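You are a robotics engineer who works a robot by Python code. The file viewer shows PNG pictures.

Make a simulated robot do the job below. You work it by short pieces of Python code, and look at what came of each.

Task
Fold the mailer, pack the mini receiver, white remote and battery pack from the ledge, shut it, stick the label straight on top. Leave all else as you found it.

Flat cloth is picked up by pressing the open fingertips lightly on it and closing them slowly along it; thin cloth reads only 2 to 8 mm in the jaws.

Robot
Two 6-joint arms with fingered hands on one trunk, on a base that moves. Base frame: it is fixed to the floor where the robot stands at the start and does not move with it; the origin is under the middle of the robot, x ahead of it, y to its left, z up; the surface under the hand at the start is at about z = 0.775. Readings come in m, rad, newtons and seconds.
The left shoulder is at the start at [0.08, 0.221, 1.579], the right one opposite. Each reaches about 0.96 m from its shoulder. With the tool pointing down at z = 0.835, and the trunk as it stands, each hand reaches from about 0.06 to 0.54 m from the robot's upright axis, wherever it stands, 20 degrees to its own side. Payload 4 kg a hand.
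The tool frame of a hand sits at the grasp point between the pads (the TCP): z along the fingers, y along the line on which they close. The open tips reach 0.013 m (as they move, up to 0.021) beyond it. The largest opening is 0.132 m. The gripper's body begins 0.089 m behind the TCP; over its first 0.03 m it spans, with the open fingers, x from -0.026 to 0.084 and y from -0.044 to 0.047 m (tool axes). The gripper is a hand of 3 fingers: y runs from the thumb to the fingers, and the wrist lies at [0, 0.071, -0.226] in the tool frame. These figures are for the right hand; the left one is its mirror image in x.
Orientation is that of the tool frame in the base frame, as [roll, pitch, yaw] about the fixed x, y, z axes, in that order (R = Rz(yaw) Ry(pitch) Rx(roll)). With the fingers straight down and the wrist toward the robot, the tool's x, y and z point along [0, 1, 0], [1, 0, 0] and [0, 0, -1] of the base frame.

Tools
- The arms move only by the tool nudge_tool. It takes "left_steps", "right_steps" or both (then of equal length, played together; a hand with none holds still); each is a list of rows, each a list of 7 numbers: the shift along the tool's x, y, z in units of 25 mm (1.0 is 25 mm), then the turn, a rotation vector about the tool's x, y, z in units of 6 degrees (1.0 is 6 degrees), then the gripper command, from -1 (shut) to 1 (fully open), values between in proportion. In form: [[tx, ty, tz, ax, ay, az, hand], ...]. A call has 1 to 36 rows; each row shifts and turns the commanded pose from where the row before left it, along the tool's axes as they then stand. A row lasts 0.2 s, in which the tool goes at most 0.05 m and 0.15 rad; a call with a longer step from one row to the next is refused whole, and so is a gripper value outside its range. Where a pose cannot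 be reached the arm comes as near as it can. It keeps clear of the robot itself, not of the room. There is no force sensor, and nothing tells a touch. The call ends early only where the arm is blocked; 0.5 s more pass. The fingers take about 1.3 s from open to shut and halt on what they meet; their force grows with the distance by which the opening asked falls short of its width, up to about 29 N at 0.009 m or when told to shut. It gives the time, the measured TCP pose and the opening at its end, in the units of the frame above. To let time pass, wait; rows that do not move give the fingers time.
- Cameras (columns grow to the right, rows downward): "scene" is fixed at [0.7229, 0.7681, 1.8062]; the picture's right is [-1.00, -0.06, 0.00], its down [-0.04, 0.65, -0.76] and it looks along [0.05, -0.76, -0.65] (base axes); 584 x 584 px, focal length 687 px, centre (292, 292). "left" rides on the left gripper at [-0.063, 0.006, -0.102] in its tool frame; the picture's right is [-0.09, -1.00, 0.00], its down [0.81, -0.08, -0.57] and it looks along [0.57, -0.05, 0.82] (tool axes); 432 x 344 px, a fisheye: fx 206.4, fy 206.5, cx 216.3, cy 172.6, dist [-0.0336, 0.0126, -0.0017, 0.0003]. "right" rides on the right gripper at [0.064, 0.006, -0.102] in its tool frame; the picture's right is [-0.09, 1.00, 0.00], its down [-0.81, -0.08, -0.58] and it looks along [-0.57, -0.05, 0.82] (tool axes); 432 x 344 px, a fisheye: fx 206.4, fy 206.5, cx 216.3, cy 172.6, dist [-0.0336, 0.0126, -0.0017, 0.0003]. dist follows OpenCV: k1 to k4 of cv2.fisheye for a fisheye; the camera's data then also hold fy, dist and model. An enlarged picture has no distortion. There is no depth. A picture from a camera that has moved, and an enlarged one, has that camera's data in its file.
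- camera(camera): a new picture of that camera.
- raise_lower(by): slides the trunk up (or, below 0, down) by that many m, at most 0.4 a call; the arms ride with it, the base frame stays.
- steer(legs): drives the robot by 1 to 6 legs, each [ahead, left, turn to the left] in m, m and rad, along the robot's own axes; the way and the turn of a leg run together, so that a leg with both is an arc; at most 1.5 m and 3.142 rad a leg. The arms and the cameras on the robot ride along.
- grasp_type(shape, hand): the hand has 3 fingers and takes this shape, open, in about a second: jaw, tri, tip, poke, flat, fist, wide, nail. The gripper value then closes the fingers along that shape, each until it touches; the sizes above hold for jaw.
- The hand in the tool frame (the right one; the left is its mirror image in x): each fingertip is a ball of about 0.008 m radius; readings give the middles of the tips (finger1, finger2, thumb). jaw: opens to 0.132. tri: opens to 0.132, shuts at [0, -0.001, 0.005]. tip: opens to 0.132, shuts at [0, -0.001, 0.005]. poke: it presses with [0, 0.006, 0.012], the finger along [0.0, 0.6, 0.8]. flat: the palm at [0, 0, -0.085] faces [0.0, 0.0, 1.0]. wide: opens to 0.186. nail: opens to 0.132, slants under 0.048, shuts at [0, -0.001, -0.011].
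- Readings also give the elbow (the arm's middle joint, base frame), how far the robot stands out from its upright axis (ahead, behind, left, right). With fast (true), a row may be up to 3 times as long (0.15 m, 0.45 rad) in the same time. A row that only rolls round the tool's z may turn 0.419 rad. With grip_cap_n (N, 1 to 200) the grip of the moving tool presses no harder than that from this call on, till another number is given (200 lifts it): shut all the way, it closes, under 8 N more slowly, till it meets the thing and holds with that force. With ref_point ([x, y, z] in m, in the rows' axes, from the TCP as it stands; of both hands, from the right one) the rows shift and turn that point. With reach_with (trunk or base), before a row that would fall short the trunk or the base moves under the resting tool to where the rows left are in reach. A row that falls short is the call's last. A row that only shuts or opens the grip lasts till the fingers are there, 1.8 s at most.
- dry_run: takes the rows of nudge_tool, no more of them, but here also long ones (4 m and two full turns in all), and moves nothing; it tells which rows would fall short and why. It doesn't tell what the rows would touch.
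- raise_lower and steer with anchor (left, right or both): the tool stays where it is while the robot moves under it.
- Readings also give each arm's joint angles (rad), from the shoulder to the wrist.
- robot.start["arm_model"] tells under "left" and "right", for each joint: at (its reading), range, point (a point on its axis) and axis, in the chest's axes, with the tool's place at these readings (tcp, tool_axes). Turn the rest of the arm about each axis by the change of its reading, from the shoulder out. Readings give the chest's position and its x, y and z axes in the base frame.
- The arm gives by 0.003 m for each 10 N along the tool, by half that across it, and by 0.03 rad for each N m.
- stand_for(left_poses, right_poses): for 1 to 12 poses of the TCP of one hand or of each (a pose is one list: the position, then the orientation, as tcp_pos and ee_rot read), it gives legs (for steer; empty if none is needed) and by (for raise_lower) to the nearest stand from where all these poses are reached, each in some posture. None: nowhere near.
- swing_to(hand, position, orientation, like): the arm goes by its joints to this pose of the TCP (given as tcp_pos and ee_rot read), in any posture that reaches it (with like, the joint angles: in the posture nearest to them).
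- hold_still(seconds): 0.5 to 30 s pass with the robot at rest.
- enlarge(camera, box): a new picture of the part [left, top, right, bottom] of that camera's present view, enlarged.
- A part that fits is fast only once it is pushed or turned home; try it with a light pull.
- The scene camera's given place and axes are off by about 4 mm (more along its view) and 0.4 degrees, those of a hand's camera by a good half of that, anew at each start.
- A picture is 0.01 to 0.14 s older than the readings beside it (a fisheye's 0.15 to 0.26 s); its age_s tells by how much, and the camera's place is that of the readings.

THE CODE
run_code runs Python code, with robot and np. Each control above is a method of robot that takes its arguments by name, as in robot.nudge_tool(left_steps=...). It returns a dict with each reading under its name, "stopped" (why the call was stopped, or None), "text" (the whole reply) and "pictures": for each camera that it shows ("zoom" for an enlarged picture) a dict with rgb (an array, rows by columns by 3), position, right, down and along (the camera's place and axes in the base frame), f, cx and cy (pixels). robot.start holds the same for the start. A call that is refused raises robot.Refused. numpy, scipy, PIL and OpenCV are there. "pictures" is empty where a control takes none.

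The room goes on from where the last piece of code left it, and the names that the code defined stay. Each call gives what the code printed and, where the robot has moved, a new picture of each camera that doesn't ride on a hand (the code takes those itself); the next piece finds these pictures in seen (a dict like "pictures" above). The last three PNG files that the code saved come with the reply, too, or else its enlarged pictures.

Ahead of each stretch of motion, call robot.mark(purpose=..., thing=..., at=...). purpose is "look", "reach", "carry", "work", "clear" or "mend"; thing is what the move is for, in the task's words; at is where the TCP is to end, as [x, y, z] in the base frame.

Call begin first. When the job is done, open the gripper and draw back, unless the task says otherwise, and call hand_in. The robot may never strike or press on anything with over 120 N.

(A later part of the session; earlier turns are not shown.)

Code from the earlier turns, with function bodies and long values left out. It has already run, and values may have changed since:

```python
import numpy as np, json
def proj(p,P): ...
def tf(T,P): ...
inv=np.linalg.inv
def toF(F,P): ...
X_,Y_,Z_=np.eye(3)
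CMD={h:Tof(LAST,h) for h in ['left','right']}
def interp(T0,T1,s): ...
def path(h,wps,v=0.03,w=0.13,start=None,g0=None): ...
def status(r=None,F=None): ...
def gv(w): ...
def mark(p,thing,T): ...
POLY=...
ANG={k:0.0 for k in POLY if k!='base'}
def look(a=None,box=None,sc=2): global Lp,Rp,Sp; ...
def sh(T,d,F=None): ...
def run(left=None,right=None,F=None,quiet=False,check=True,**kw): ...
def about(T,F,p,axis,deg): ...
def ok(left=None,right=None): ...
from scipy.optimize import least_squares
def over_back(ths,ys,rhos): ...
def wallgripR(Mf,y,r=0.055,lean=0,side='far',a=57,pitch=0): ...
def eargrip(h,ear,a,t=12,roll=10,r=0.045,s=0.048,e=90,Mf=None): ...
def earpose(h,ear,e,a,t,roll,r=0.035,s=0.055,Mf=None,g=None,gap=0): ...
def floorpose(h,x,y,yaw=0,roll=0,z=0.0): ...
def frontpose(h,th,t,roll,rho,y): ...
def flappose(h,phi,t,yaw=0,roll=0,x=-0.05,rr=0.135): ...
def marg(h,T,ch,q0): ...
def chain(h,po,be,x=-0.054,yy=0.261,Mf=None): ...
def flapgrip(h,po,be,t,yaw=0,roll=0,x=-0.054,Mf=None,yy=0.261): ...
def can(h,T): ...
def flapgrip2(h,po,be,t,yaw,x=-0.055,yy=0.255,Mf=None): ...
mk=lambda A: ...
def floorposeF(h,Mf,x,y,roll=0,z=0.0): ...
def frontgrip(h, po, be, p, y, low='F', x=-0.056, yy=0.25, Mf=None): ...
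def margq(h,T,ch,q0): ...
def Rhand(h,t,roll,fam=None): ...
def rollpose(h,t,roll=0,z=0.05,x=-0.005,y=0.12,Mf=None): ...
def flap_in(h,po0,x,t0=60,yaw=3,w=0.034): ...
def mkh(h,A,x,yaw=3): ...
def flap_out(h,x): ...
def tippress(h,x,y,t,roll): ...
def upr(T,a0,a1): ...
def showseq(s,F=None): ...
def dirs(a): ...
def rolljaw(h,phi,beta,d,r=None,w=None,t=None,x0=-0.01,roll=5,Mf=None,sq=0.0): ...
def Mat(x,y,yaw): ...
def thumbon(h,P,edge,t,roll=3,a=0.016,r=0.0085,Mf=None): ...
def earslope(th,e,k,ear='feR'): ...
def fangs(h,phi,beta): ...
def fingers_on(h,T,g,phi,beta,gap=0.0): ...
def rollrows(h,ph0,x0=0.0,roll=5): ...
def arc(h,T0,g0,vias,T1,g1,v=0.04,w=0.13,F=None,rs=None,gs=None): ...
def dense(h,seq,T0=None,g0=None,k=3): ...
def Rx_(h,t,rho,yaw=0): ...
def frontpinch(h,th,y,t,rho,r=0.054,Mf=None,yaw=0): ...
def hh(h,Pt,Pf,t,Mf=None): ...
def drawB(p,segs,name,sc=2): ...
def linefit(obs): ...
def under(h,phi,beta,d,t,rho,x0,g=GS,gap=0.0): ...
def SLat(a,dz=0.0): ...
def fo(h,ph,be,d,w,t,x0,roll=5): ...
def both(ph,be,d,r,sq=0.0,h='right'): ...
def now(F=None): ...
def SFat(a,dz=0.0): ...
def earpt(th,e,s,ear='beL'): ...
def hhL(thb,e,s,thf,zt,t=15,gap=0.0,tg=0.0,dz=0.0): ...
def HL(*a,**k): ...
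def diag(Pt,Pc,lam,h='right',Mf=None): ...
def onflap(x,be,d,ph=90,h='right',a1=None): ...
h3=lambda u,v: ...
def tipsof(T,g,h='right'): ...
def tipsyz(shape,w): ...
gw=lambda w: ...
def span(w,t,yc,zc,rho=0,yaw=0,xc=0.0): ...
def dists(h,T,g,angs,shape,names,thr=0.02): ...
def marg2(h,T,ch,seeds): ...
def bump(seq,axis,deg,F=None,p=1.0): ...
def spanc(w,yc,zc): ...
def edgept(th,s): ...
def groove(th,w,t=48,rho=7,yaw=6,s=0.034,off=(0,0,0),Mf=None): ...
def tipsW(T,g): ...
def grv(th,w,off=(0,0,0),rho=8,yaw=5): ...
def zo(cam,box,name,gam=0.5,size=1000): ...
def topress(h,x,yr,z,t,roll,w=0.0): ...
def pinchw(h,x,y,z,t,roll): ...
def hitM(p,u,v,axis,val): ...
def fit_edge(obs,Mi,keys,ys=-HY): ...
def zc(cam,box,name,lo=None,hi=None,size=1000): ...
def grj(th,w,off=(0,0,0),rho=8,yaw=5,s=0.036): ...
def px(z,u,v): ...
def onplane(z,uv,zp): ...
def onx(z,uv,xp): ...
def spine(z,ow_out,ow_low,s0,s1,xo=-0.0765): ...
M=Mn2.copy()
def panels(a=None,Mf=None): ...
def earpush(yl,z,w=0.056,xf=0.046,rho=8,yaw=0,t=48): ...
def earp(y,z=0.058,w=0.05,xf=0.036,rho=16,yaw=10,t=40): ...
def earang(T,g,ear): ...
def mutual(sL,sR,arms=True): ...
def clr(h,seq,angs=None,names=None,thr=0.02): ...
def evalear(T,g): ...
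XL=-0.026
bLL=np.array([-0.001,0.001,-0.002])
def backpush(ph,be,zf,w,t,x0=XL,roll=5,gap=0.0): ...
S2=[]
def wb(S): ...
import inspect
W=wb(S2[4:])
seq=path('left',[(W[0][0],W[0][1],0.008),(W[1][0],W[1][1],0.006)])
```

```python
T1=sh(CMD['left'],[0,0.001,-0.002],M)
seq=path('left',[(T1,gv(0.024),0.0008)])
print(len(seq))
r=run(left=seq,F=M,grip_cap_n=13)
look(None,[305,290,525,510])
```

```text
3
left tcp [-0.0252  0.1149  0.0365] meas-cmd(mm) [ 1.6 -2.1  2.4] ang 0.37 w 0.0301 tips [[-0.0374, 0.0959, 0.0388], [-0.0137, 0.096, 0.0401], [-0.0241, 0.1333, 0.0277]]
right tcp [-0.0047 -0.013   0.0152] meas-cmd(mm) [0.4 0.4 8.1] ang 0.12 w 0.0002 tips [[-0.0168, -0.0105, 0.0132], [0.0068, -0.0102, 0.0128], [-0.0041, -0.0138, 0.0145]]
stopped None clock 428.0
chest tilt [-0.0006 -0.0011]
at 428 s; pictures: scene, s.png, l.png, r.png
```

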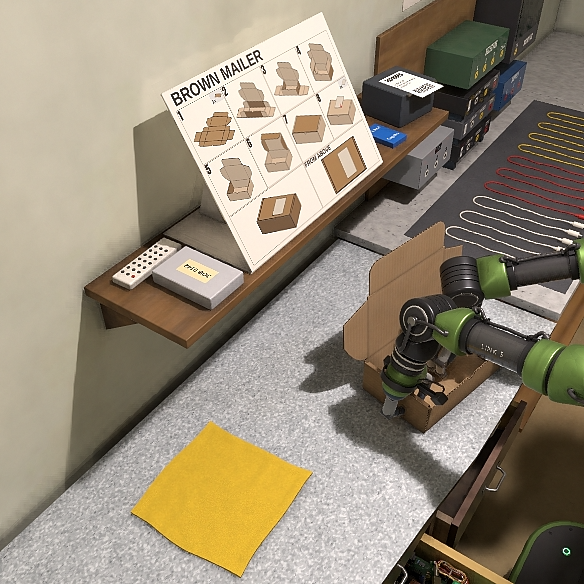

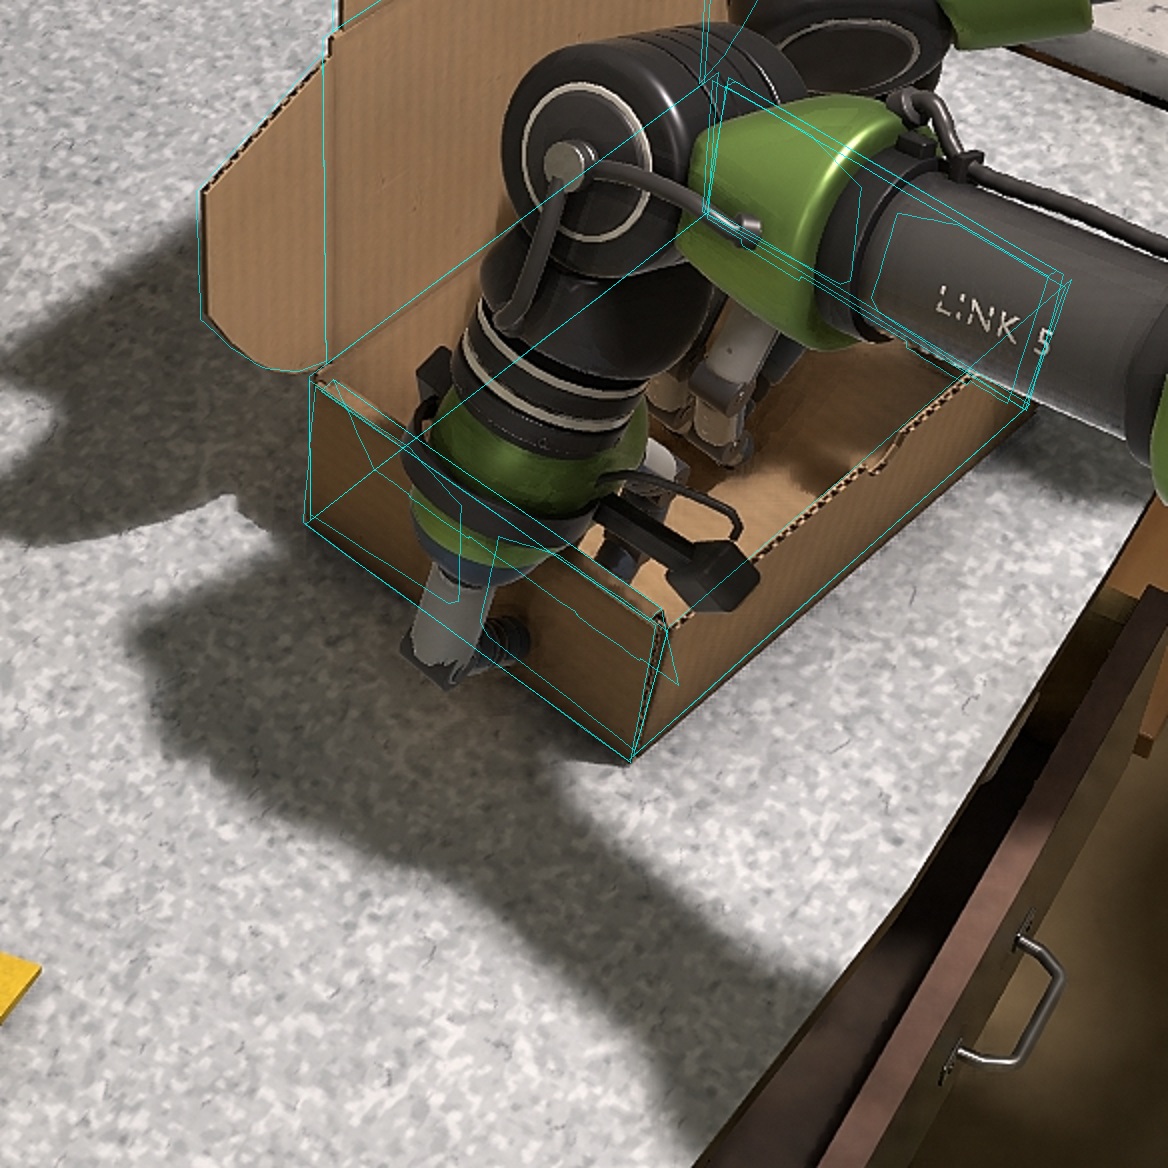

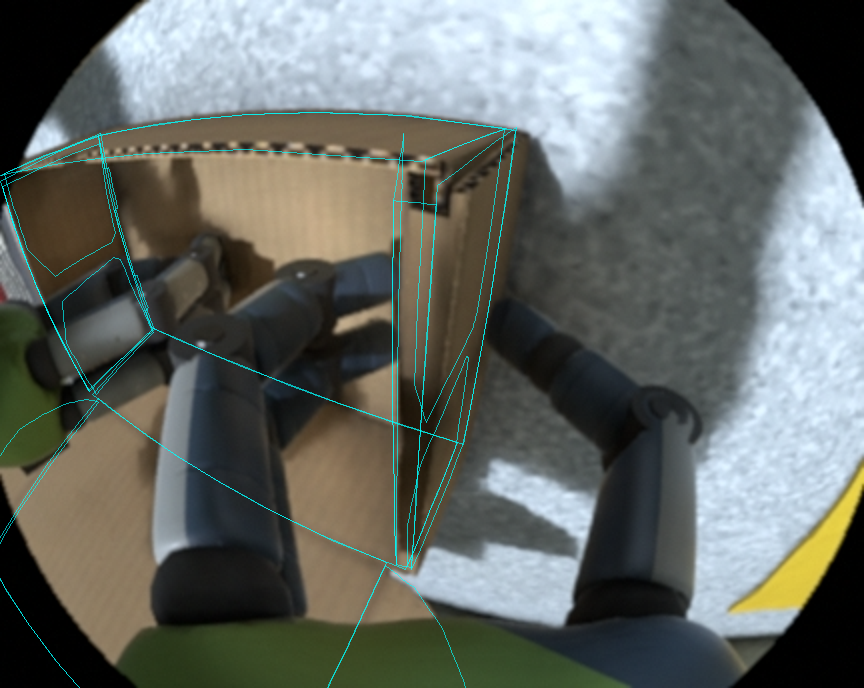

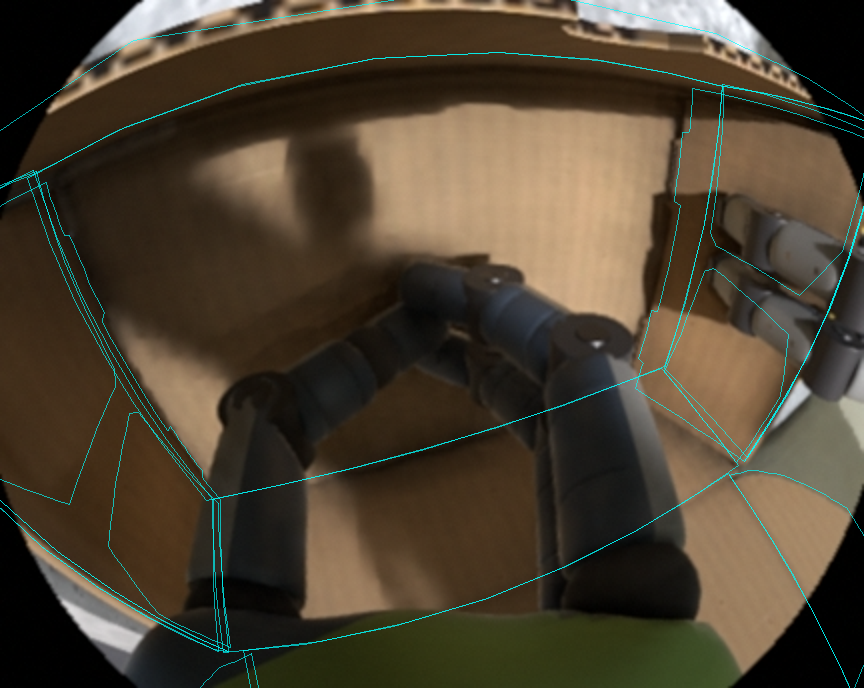

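```python
Ta=sh(W[2][0],[0,0,-0.001],M);Tb=sh(W[3][0],[0,0,-0.002],M)
seq=path('left',[(Ta,gv(0.013),0.0015),(Tb,gv(0.003),0.0015)])
print(len(seq))
r=run(left=seq,F=M,grip_cap_n=13)
ANG.update(spL=80,inL=100)
look(None,[305,290,525,510])
```

```text
6
left tcp [-0.0251  0.1193  0.0347] meas-cmd(mm) [ 1.9 -3.9  4.7] ang 0.30 w 0.0265 tips [[-0.0371, 0.1006, 0.0358], [-0.0137, 0.1004, 0.0383], [-0.0243, 0.1346, 0.0278]]
right tcp [-0.0048 -0.0131  0.0152] meas-cmd(mm) [0.3 0.3 8.1] ang 0.22 w 0.0002 tips [[-0.0169, -0.0105, 0.0132], [0.0068, -0.0102, 0.0128], [-0.0041, -0.0139, 0.0145]]
stopped None clock 429.5
chest tilt [ 0.     -0.0004]
at 430 s; pictures: scene, s.png, l.png, r.png
```

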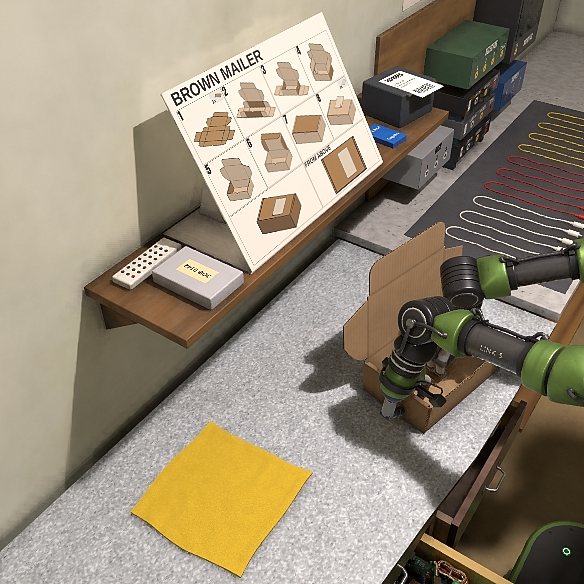

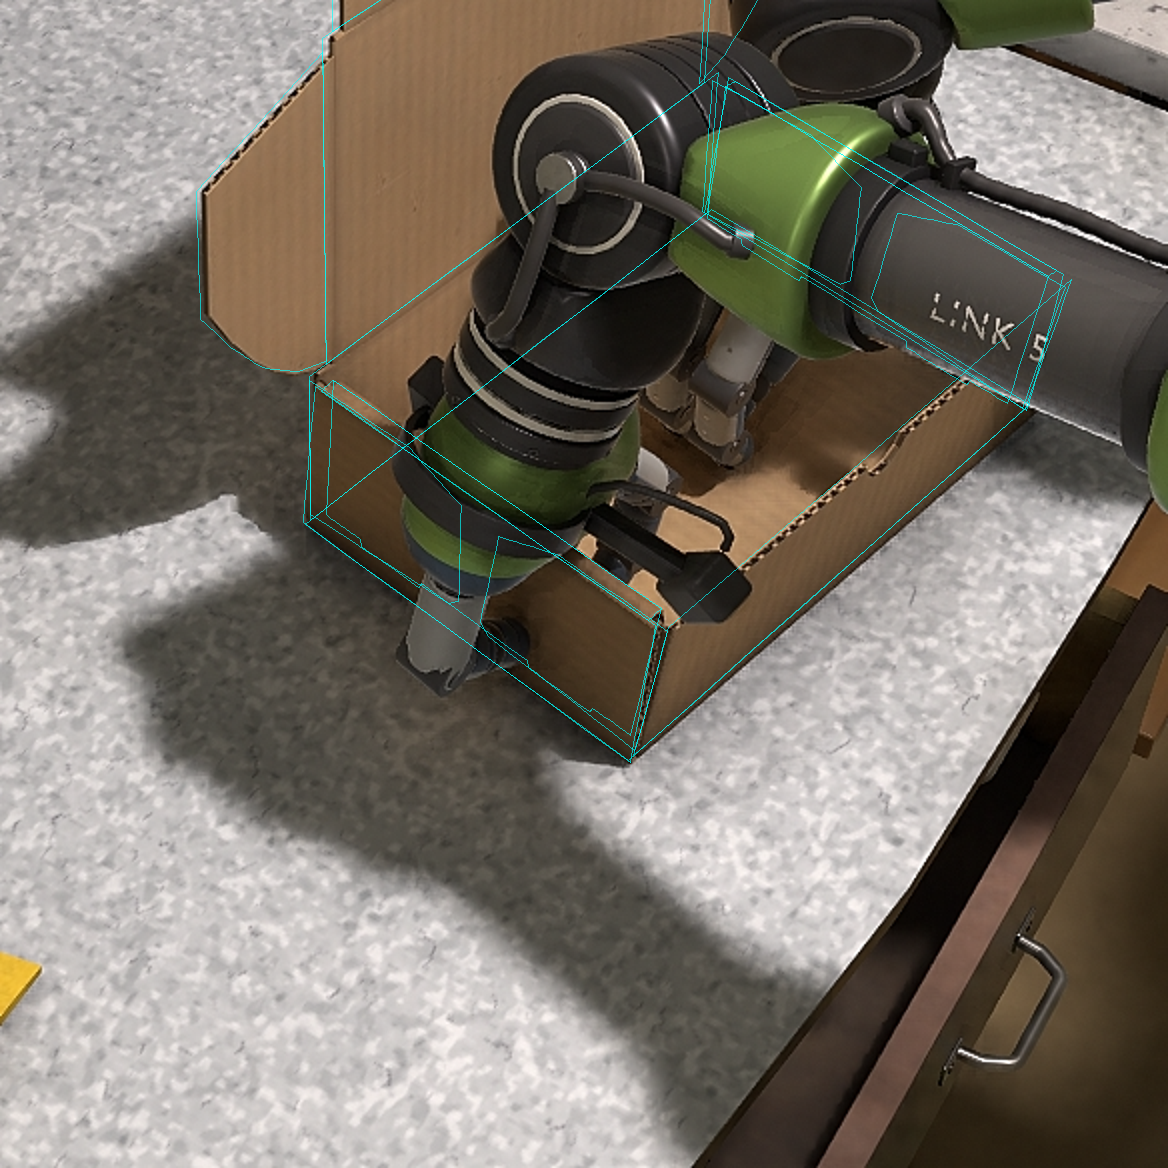

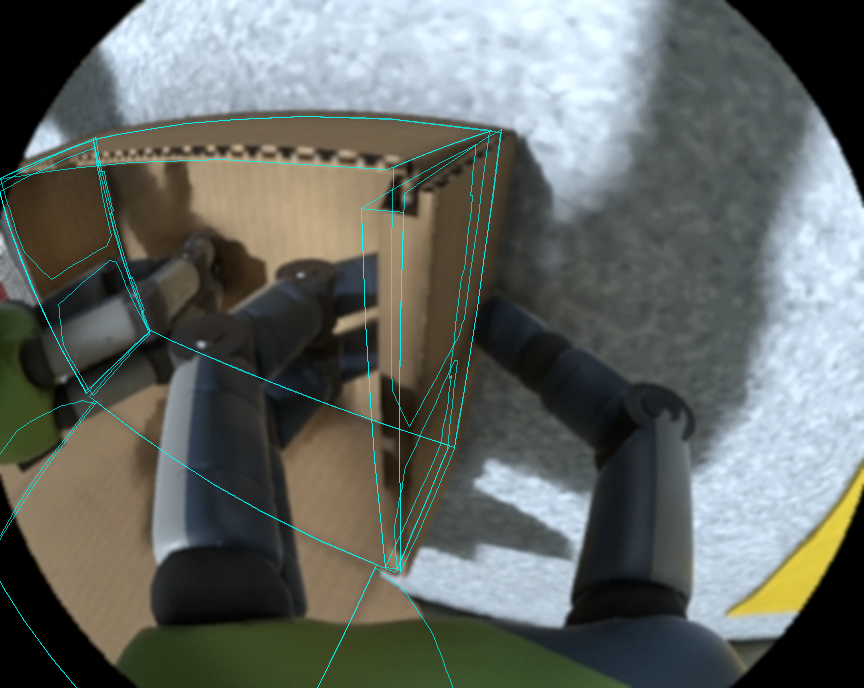

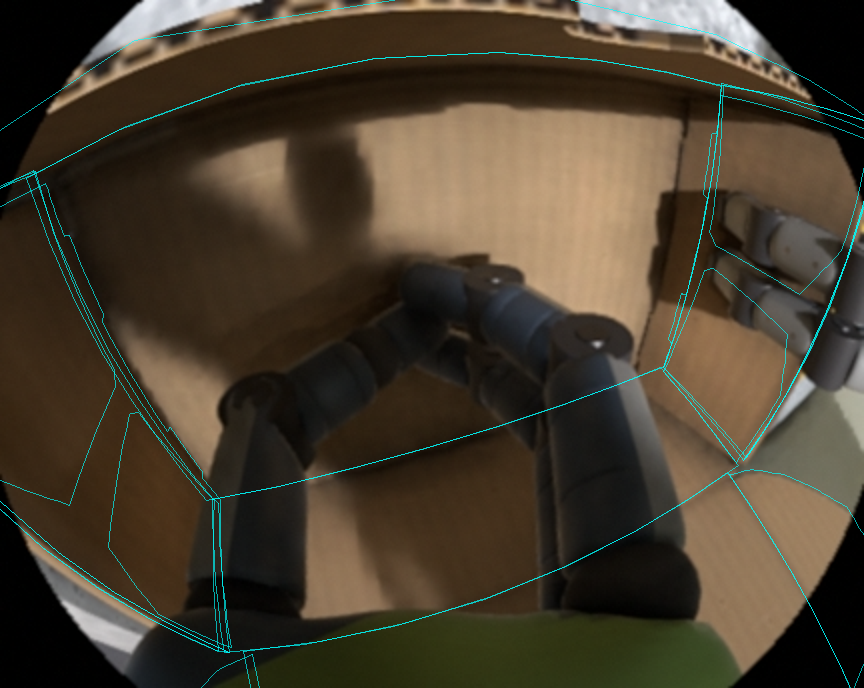

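```python
z1=zo('right',[300,30,400,230],'a.png',0.7)
z2=zo('left',[170,65,240,135],'b.png',0.8)
z3=zo('scene',[415,395,445,425],'c.png',0.8)
```

```text
at 430 s; pictures: a.png, b.png, c.png
```

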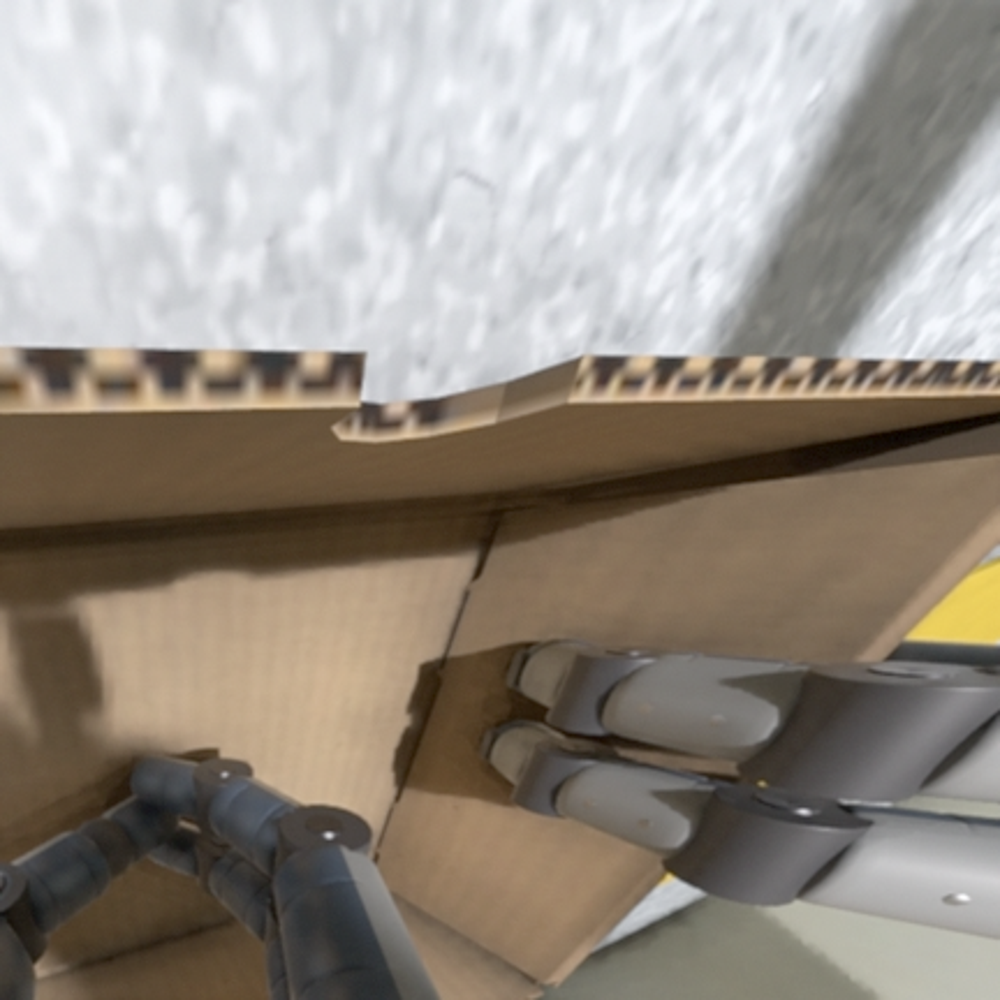

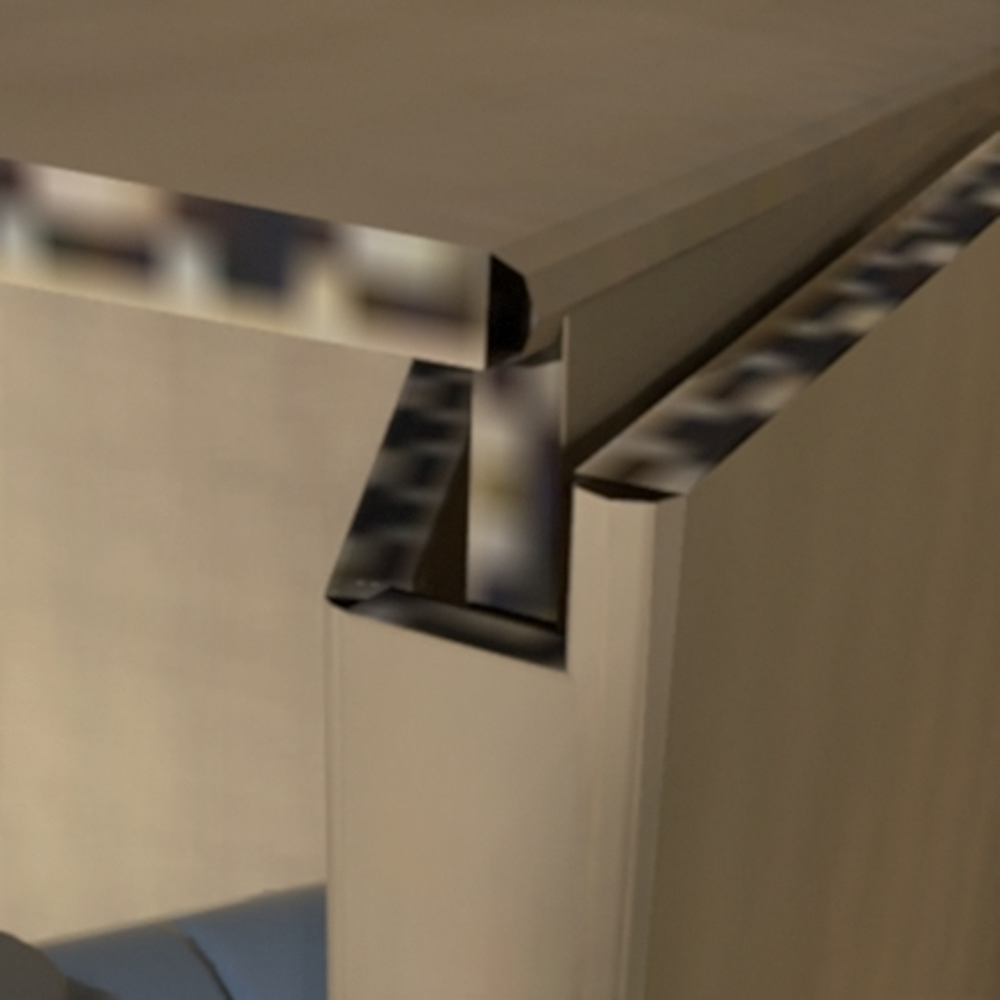

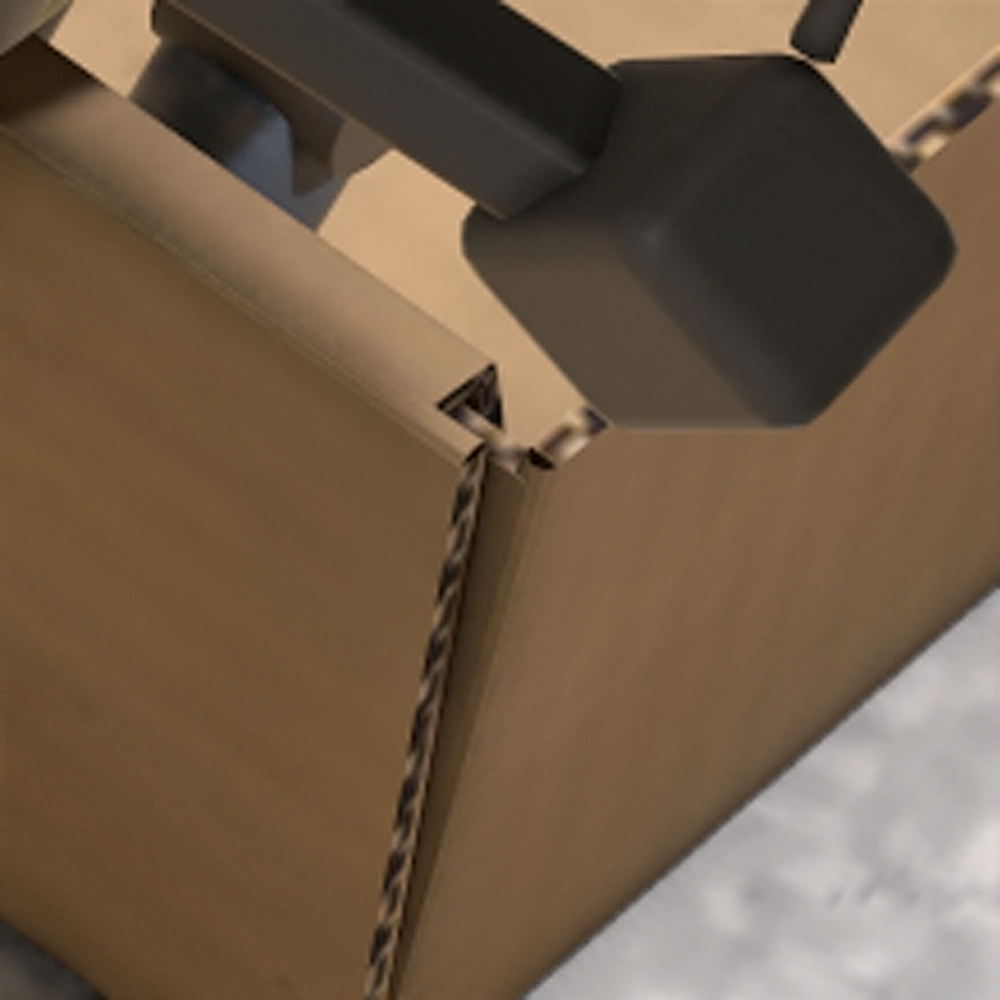

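```python
T1=sh(CMD['left'],[0,0,0.001],M)
seq=[(T1,gv(0.001))]*3
r=run(left=seq,F=M,grip_cap_n=22)
look(None,[305,290,525,510])
```

```text
left tcp [-0.0251  0.1198  0.0348] meas-cmd(mm) [ 1.9 -3.4  3.8] ang 0.30 w 0.0253 tips [[-0.038, 0.1015, 0.0354], [-0.0123, 0.1017, 0.0375], [-0.0244, 0.1351, 0.0279]]
right tcp [-0.0048 -0.0131  0.0152] meas-cmd(mm) [0.3 0.3 8.1] ang 0.22 w 0.0002 tips [[-0.0169, -0.0105, 0.0132], [0.0068, -0.0102, 0.0128], [-0.0041, -0.0139, 0.0145]]
stopped None clock 430.3
chest tilt [-0.0001 -0.0004]
at 430 s; pictures: scene, s.png, l.png, r.png
```

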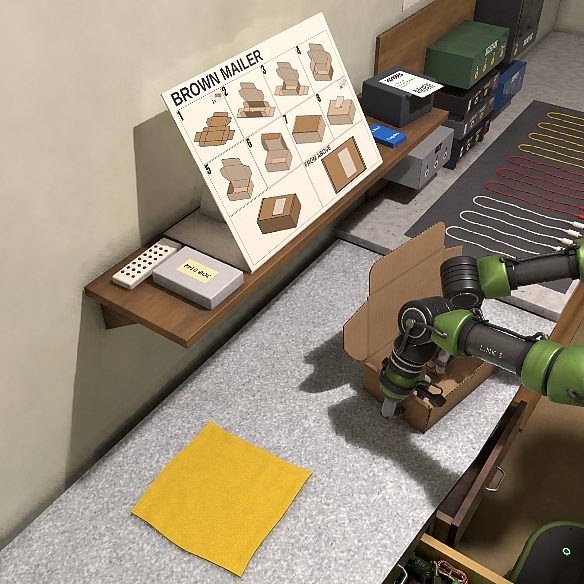

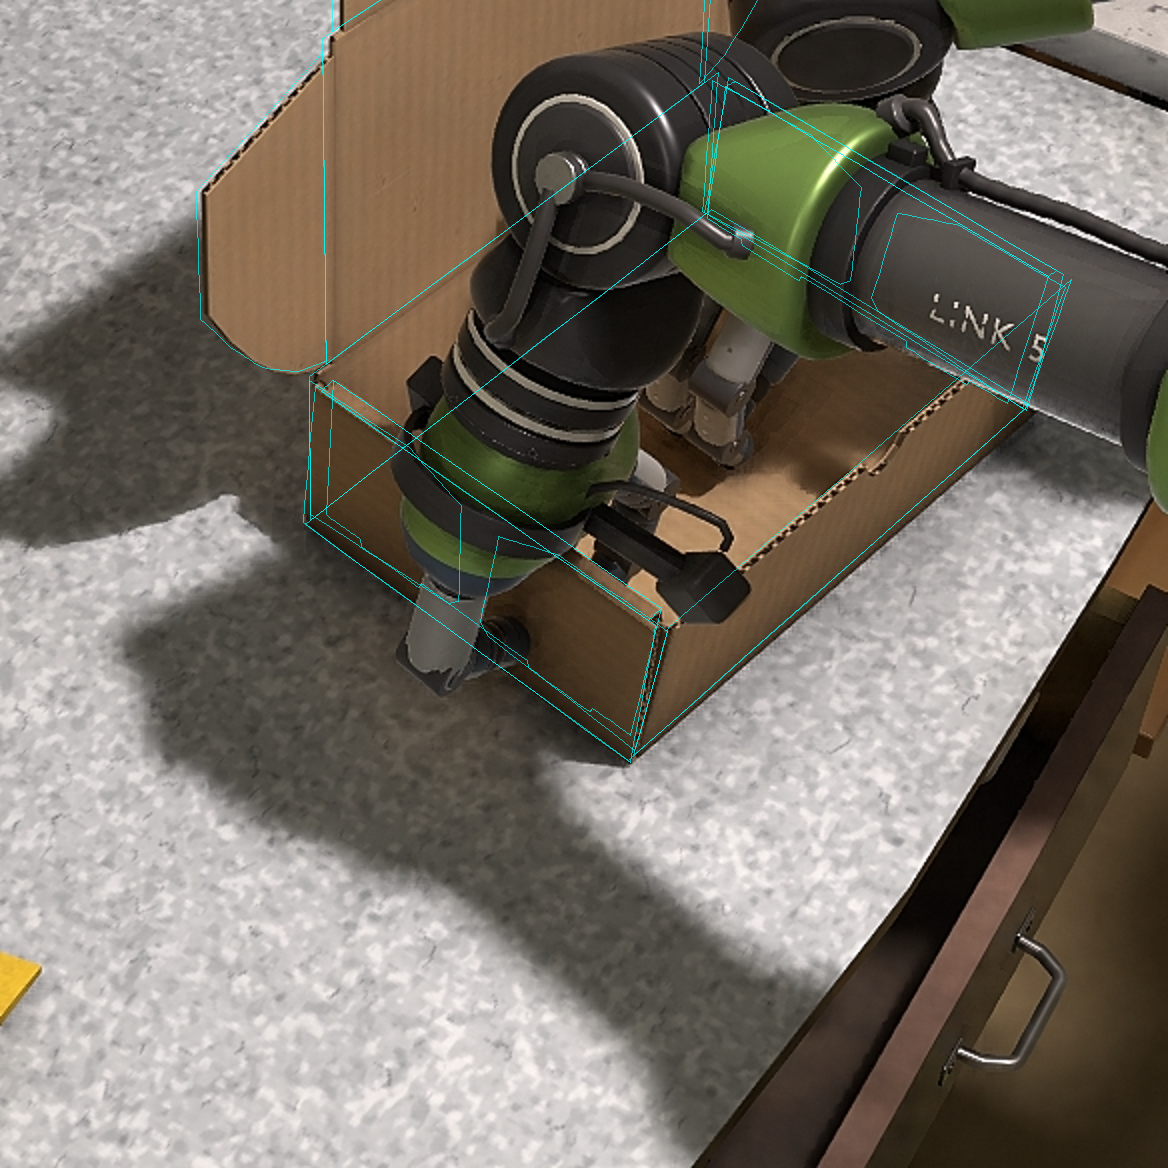

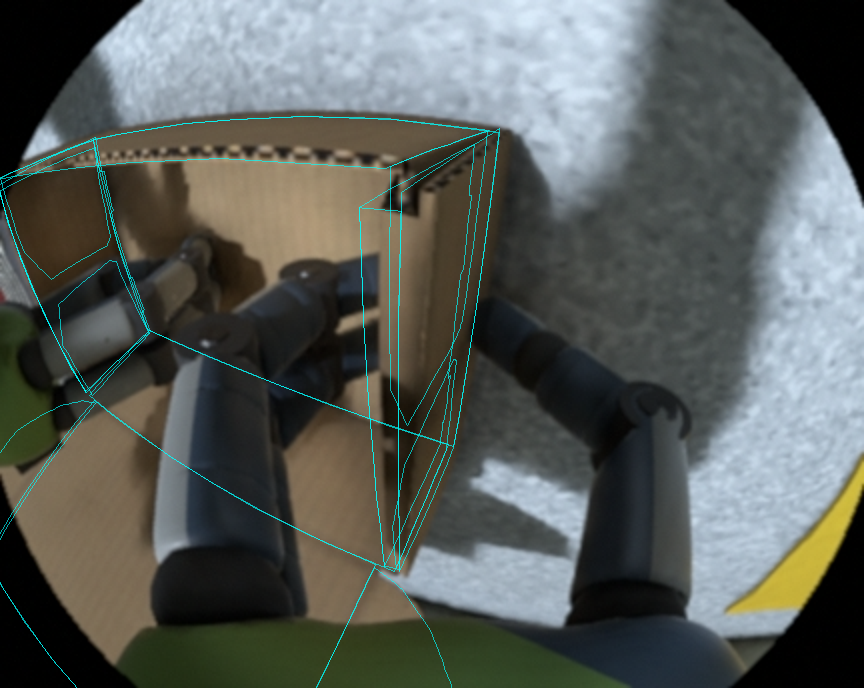

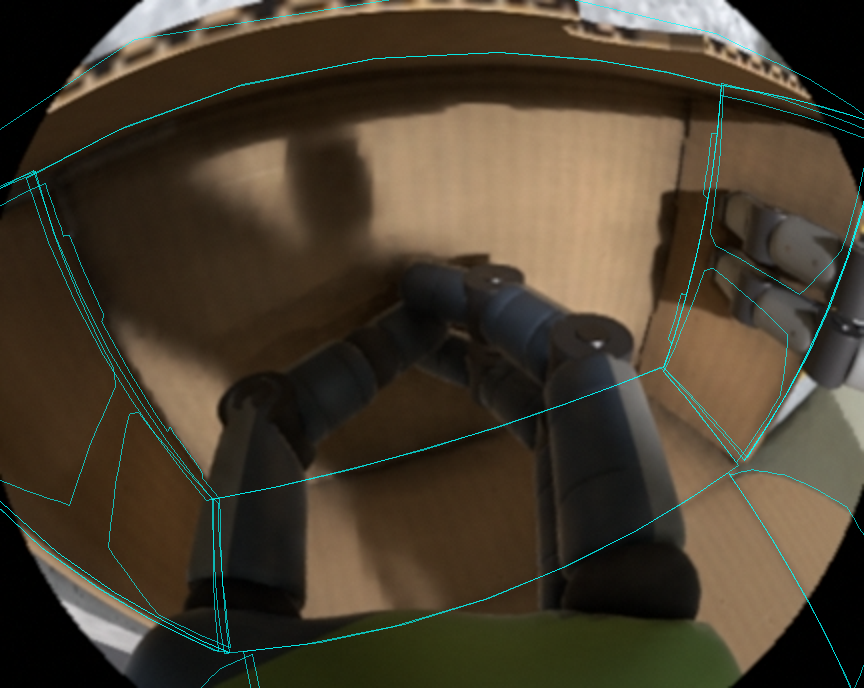

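```python
print({k:np.round(v,4).tolist() for k,v in POLY.items() if k in ('inL','feL','beL','spL')})
z1=zo('right',[325,45,365,115],'a.png',0.7)
z2=zo('left',[175,70,235,130],'b.png',0.8)
z3=zo('right',[305,130,350,200],'c.png',0.6)
```

```text
{'feL': [[-0.0795, 0.1215], [-0.0795, 0.189], [-0.084, 0.1935], [-0.132, 0.1935], [-0.1445, 0.169], [-0.1475, 0.1215]], 'beL': [[0.0795, 0.1215], [0.0795, 0.189], [0.084, 0.1935], [0.132, 0.1935], [0.1445, 0.169], [0.1475, 0.1215]], 'spL': [[-0.0745, 0.198], [0.0745, 0.198], [0.0745, 0.2045], [-0.0745, 0.2045]], 'inL': [[-0.0745, 0.2045], [0.0745, 0.2045], [0.072, 0.275], [0.055, 0.275], [0.054, 0.278], [0.026, 0.278], [0.025, 0.275], [-0.025, 0.275], [-0.026, 0.278], [-0.054, 0.278], [-0.055, 0.275], [-0.072, 0.275]]}
at 430 s; pictures: a.png, b.png, c.png
```

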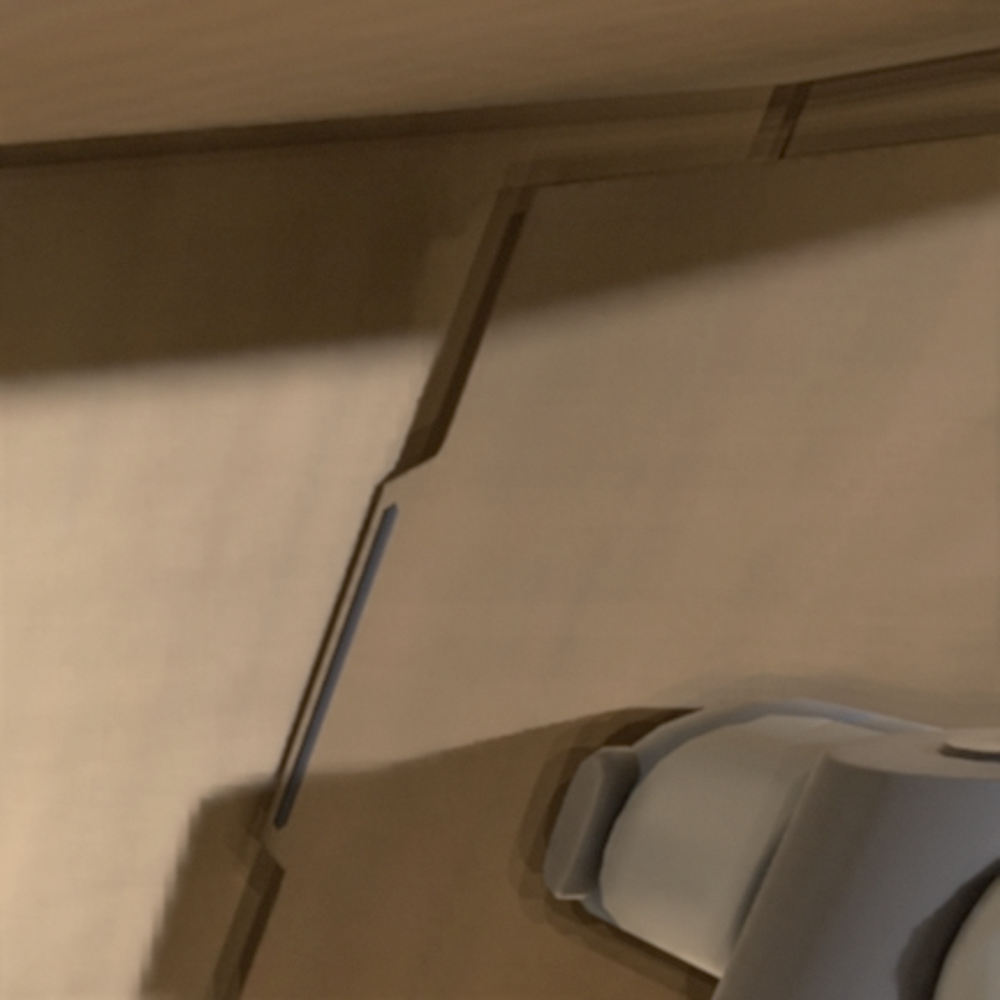

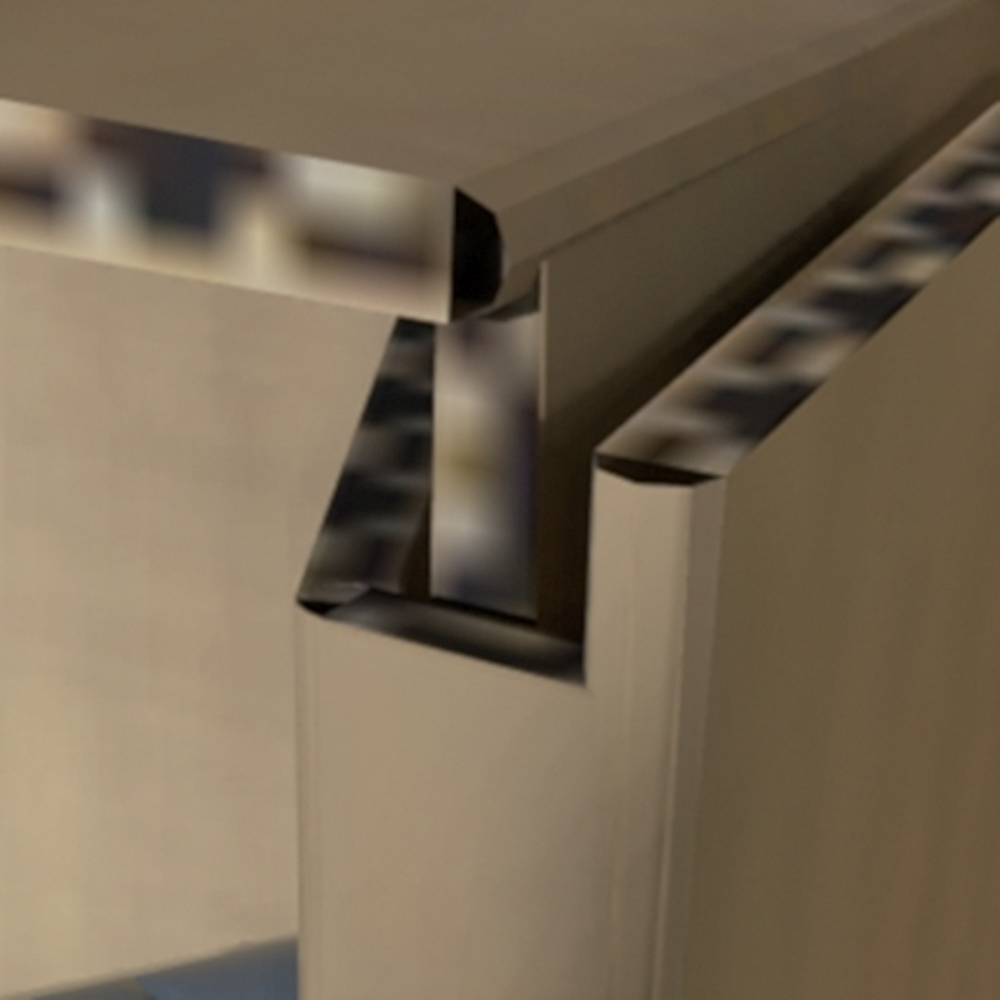

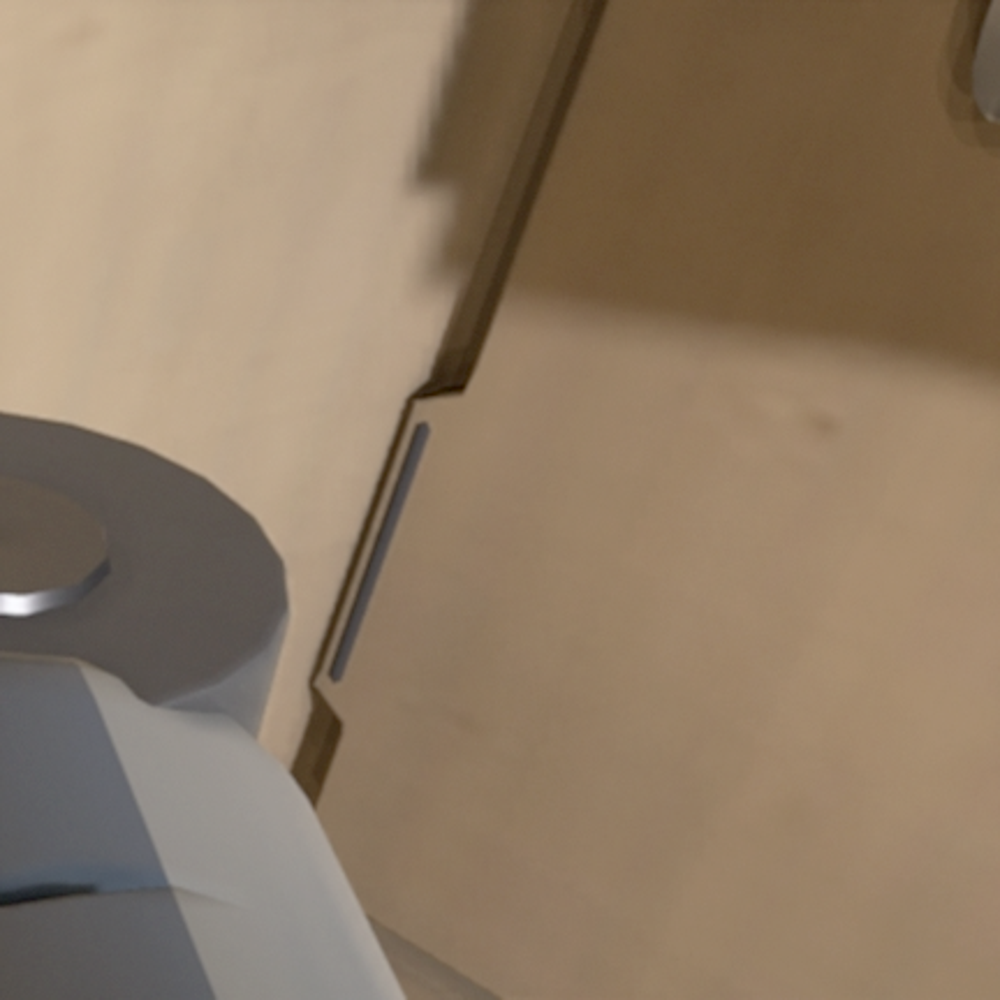

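```python
for z,uv in ((z1,(385,487)),(z1,(262,840)),(z3,(413,400)),(z3,(315,683))):
    print(hitM(z,*px(z,*uv),2,0.0018))
def onxL(z,uv,xp):
    def f(x): return proj(z,tf(M,[xp,x[0],x[1]]))-px(z,*uv)
    return least_squares(f,[0.12,0.075],x_scale=1e-3).x*1000
for nm,uv,xp in (('ow top out',(728,478),-0.0765),('ow low out',(1000,225),-0.0765),('ow top in',(597,452),-0.0765),('spine s0',(585,688),-0.0735),('spine s1',(325,617),-0.0735),('flap top',(298,600),-0.0735),('flap low',(398,320),-0.0728),('ear',(432,595),-0.073),('ear',(537,620),-0.073)):
    print(nm,onxL(z2,uv,xp).round(1))
```

```text
[-0.0496  0.0968  0.0018]
[-0.0235  0.0966  0.0018]
[0.0318 0.0955 0.0018]
[0.0579 0.0954 0.0018]
ow top out [128.4  67.8]
ow low out [128.4  45.3]
ow top in [125.4  67.7]
spine s0 [127.2  72.7]
spine s1 [120.9  71.8]
flap top [120.   71.2]
flap low [112.8  49.8]
ear [121.9  68.3]
ear [124.5  68.6]
at 430 s; pictures: none, as the robot has not moved
```

```python
T0=CMD['left'];p=toF(M,T0[:3,3])
T1=sh(about(T0,M,p,X_,-8),[0,0.0025,0.0015],M)
print((inv(M)@T0)[:3,2],(inv(M)@T1)[:3,2])
seq=[(interp(T0,T1,i/4),gv(0.001)) for i in range(1,5)]
r=run(left=seq,F=M,grip_cap_n=22)
look(None,[305,290,525,510])
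```

```text
[ 0.0822 -0.3328 -0.9394] [ 0.0822 -0.4603 -0.8839]
left tcp [-0.0261  0.1214  0.0353] meas-cmd(mm) [ 1.  -4.3  2.8] ang 0.73 w 0.0248 tips [[-0.0384, 0.102, 0.0396], [-0.0134, 0.1021, 0.0407], [-0.0254, 0.1354, 0.0275]]
right tcp [-0.0047 -0.013   0.0152] meas-cmd(mm) [0.4 0.4 8.1] ang 0.22 w 0.0002 tips [[-0.0168, -0.0105, 0.0132], [0.0068, -0.0102, 0.0128], [-0.0041, -0.0138, 0.0145]]
stopped None clock 431.7
chest tilt [-0.0006 -0.0003]
at 432 s; pictures: scene, s.png, l.png, r.png
```

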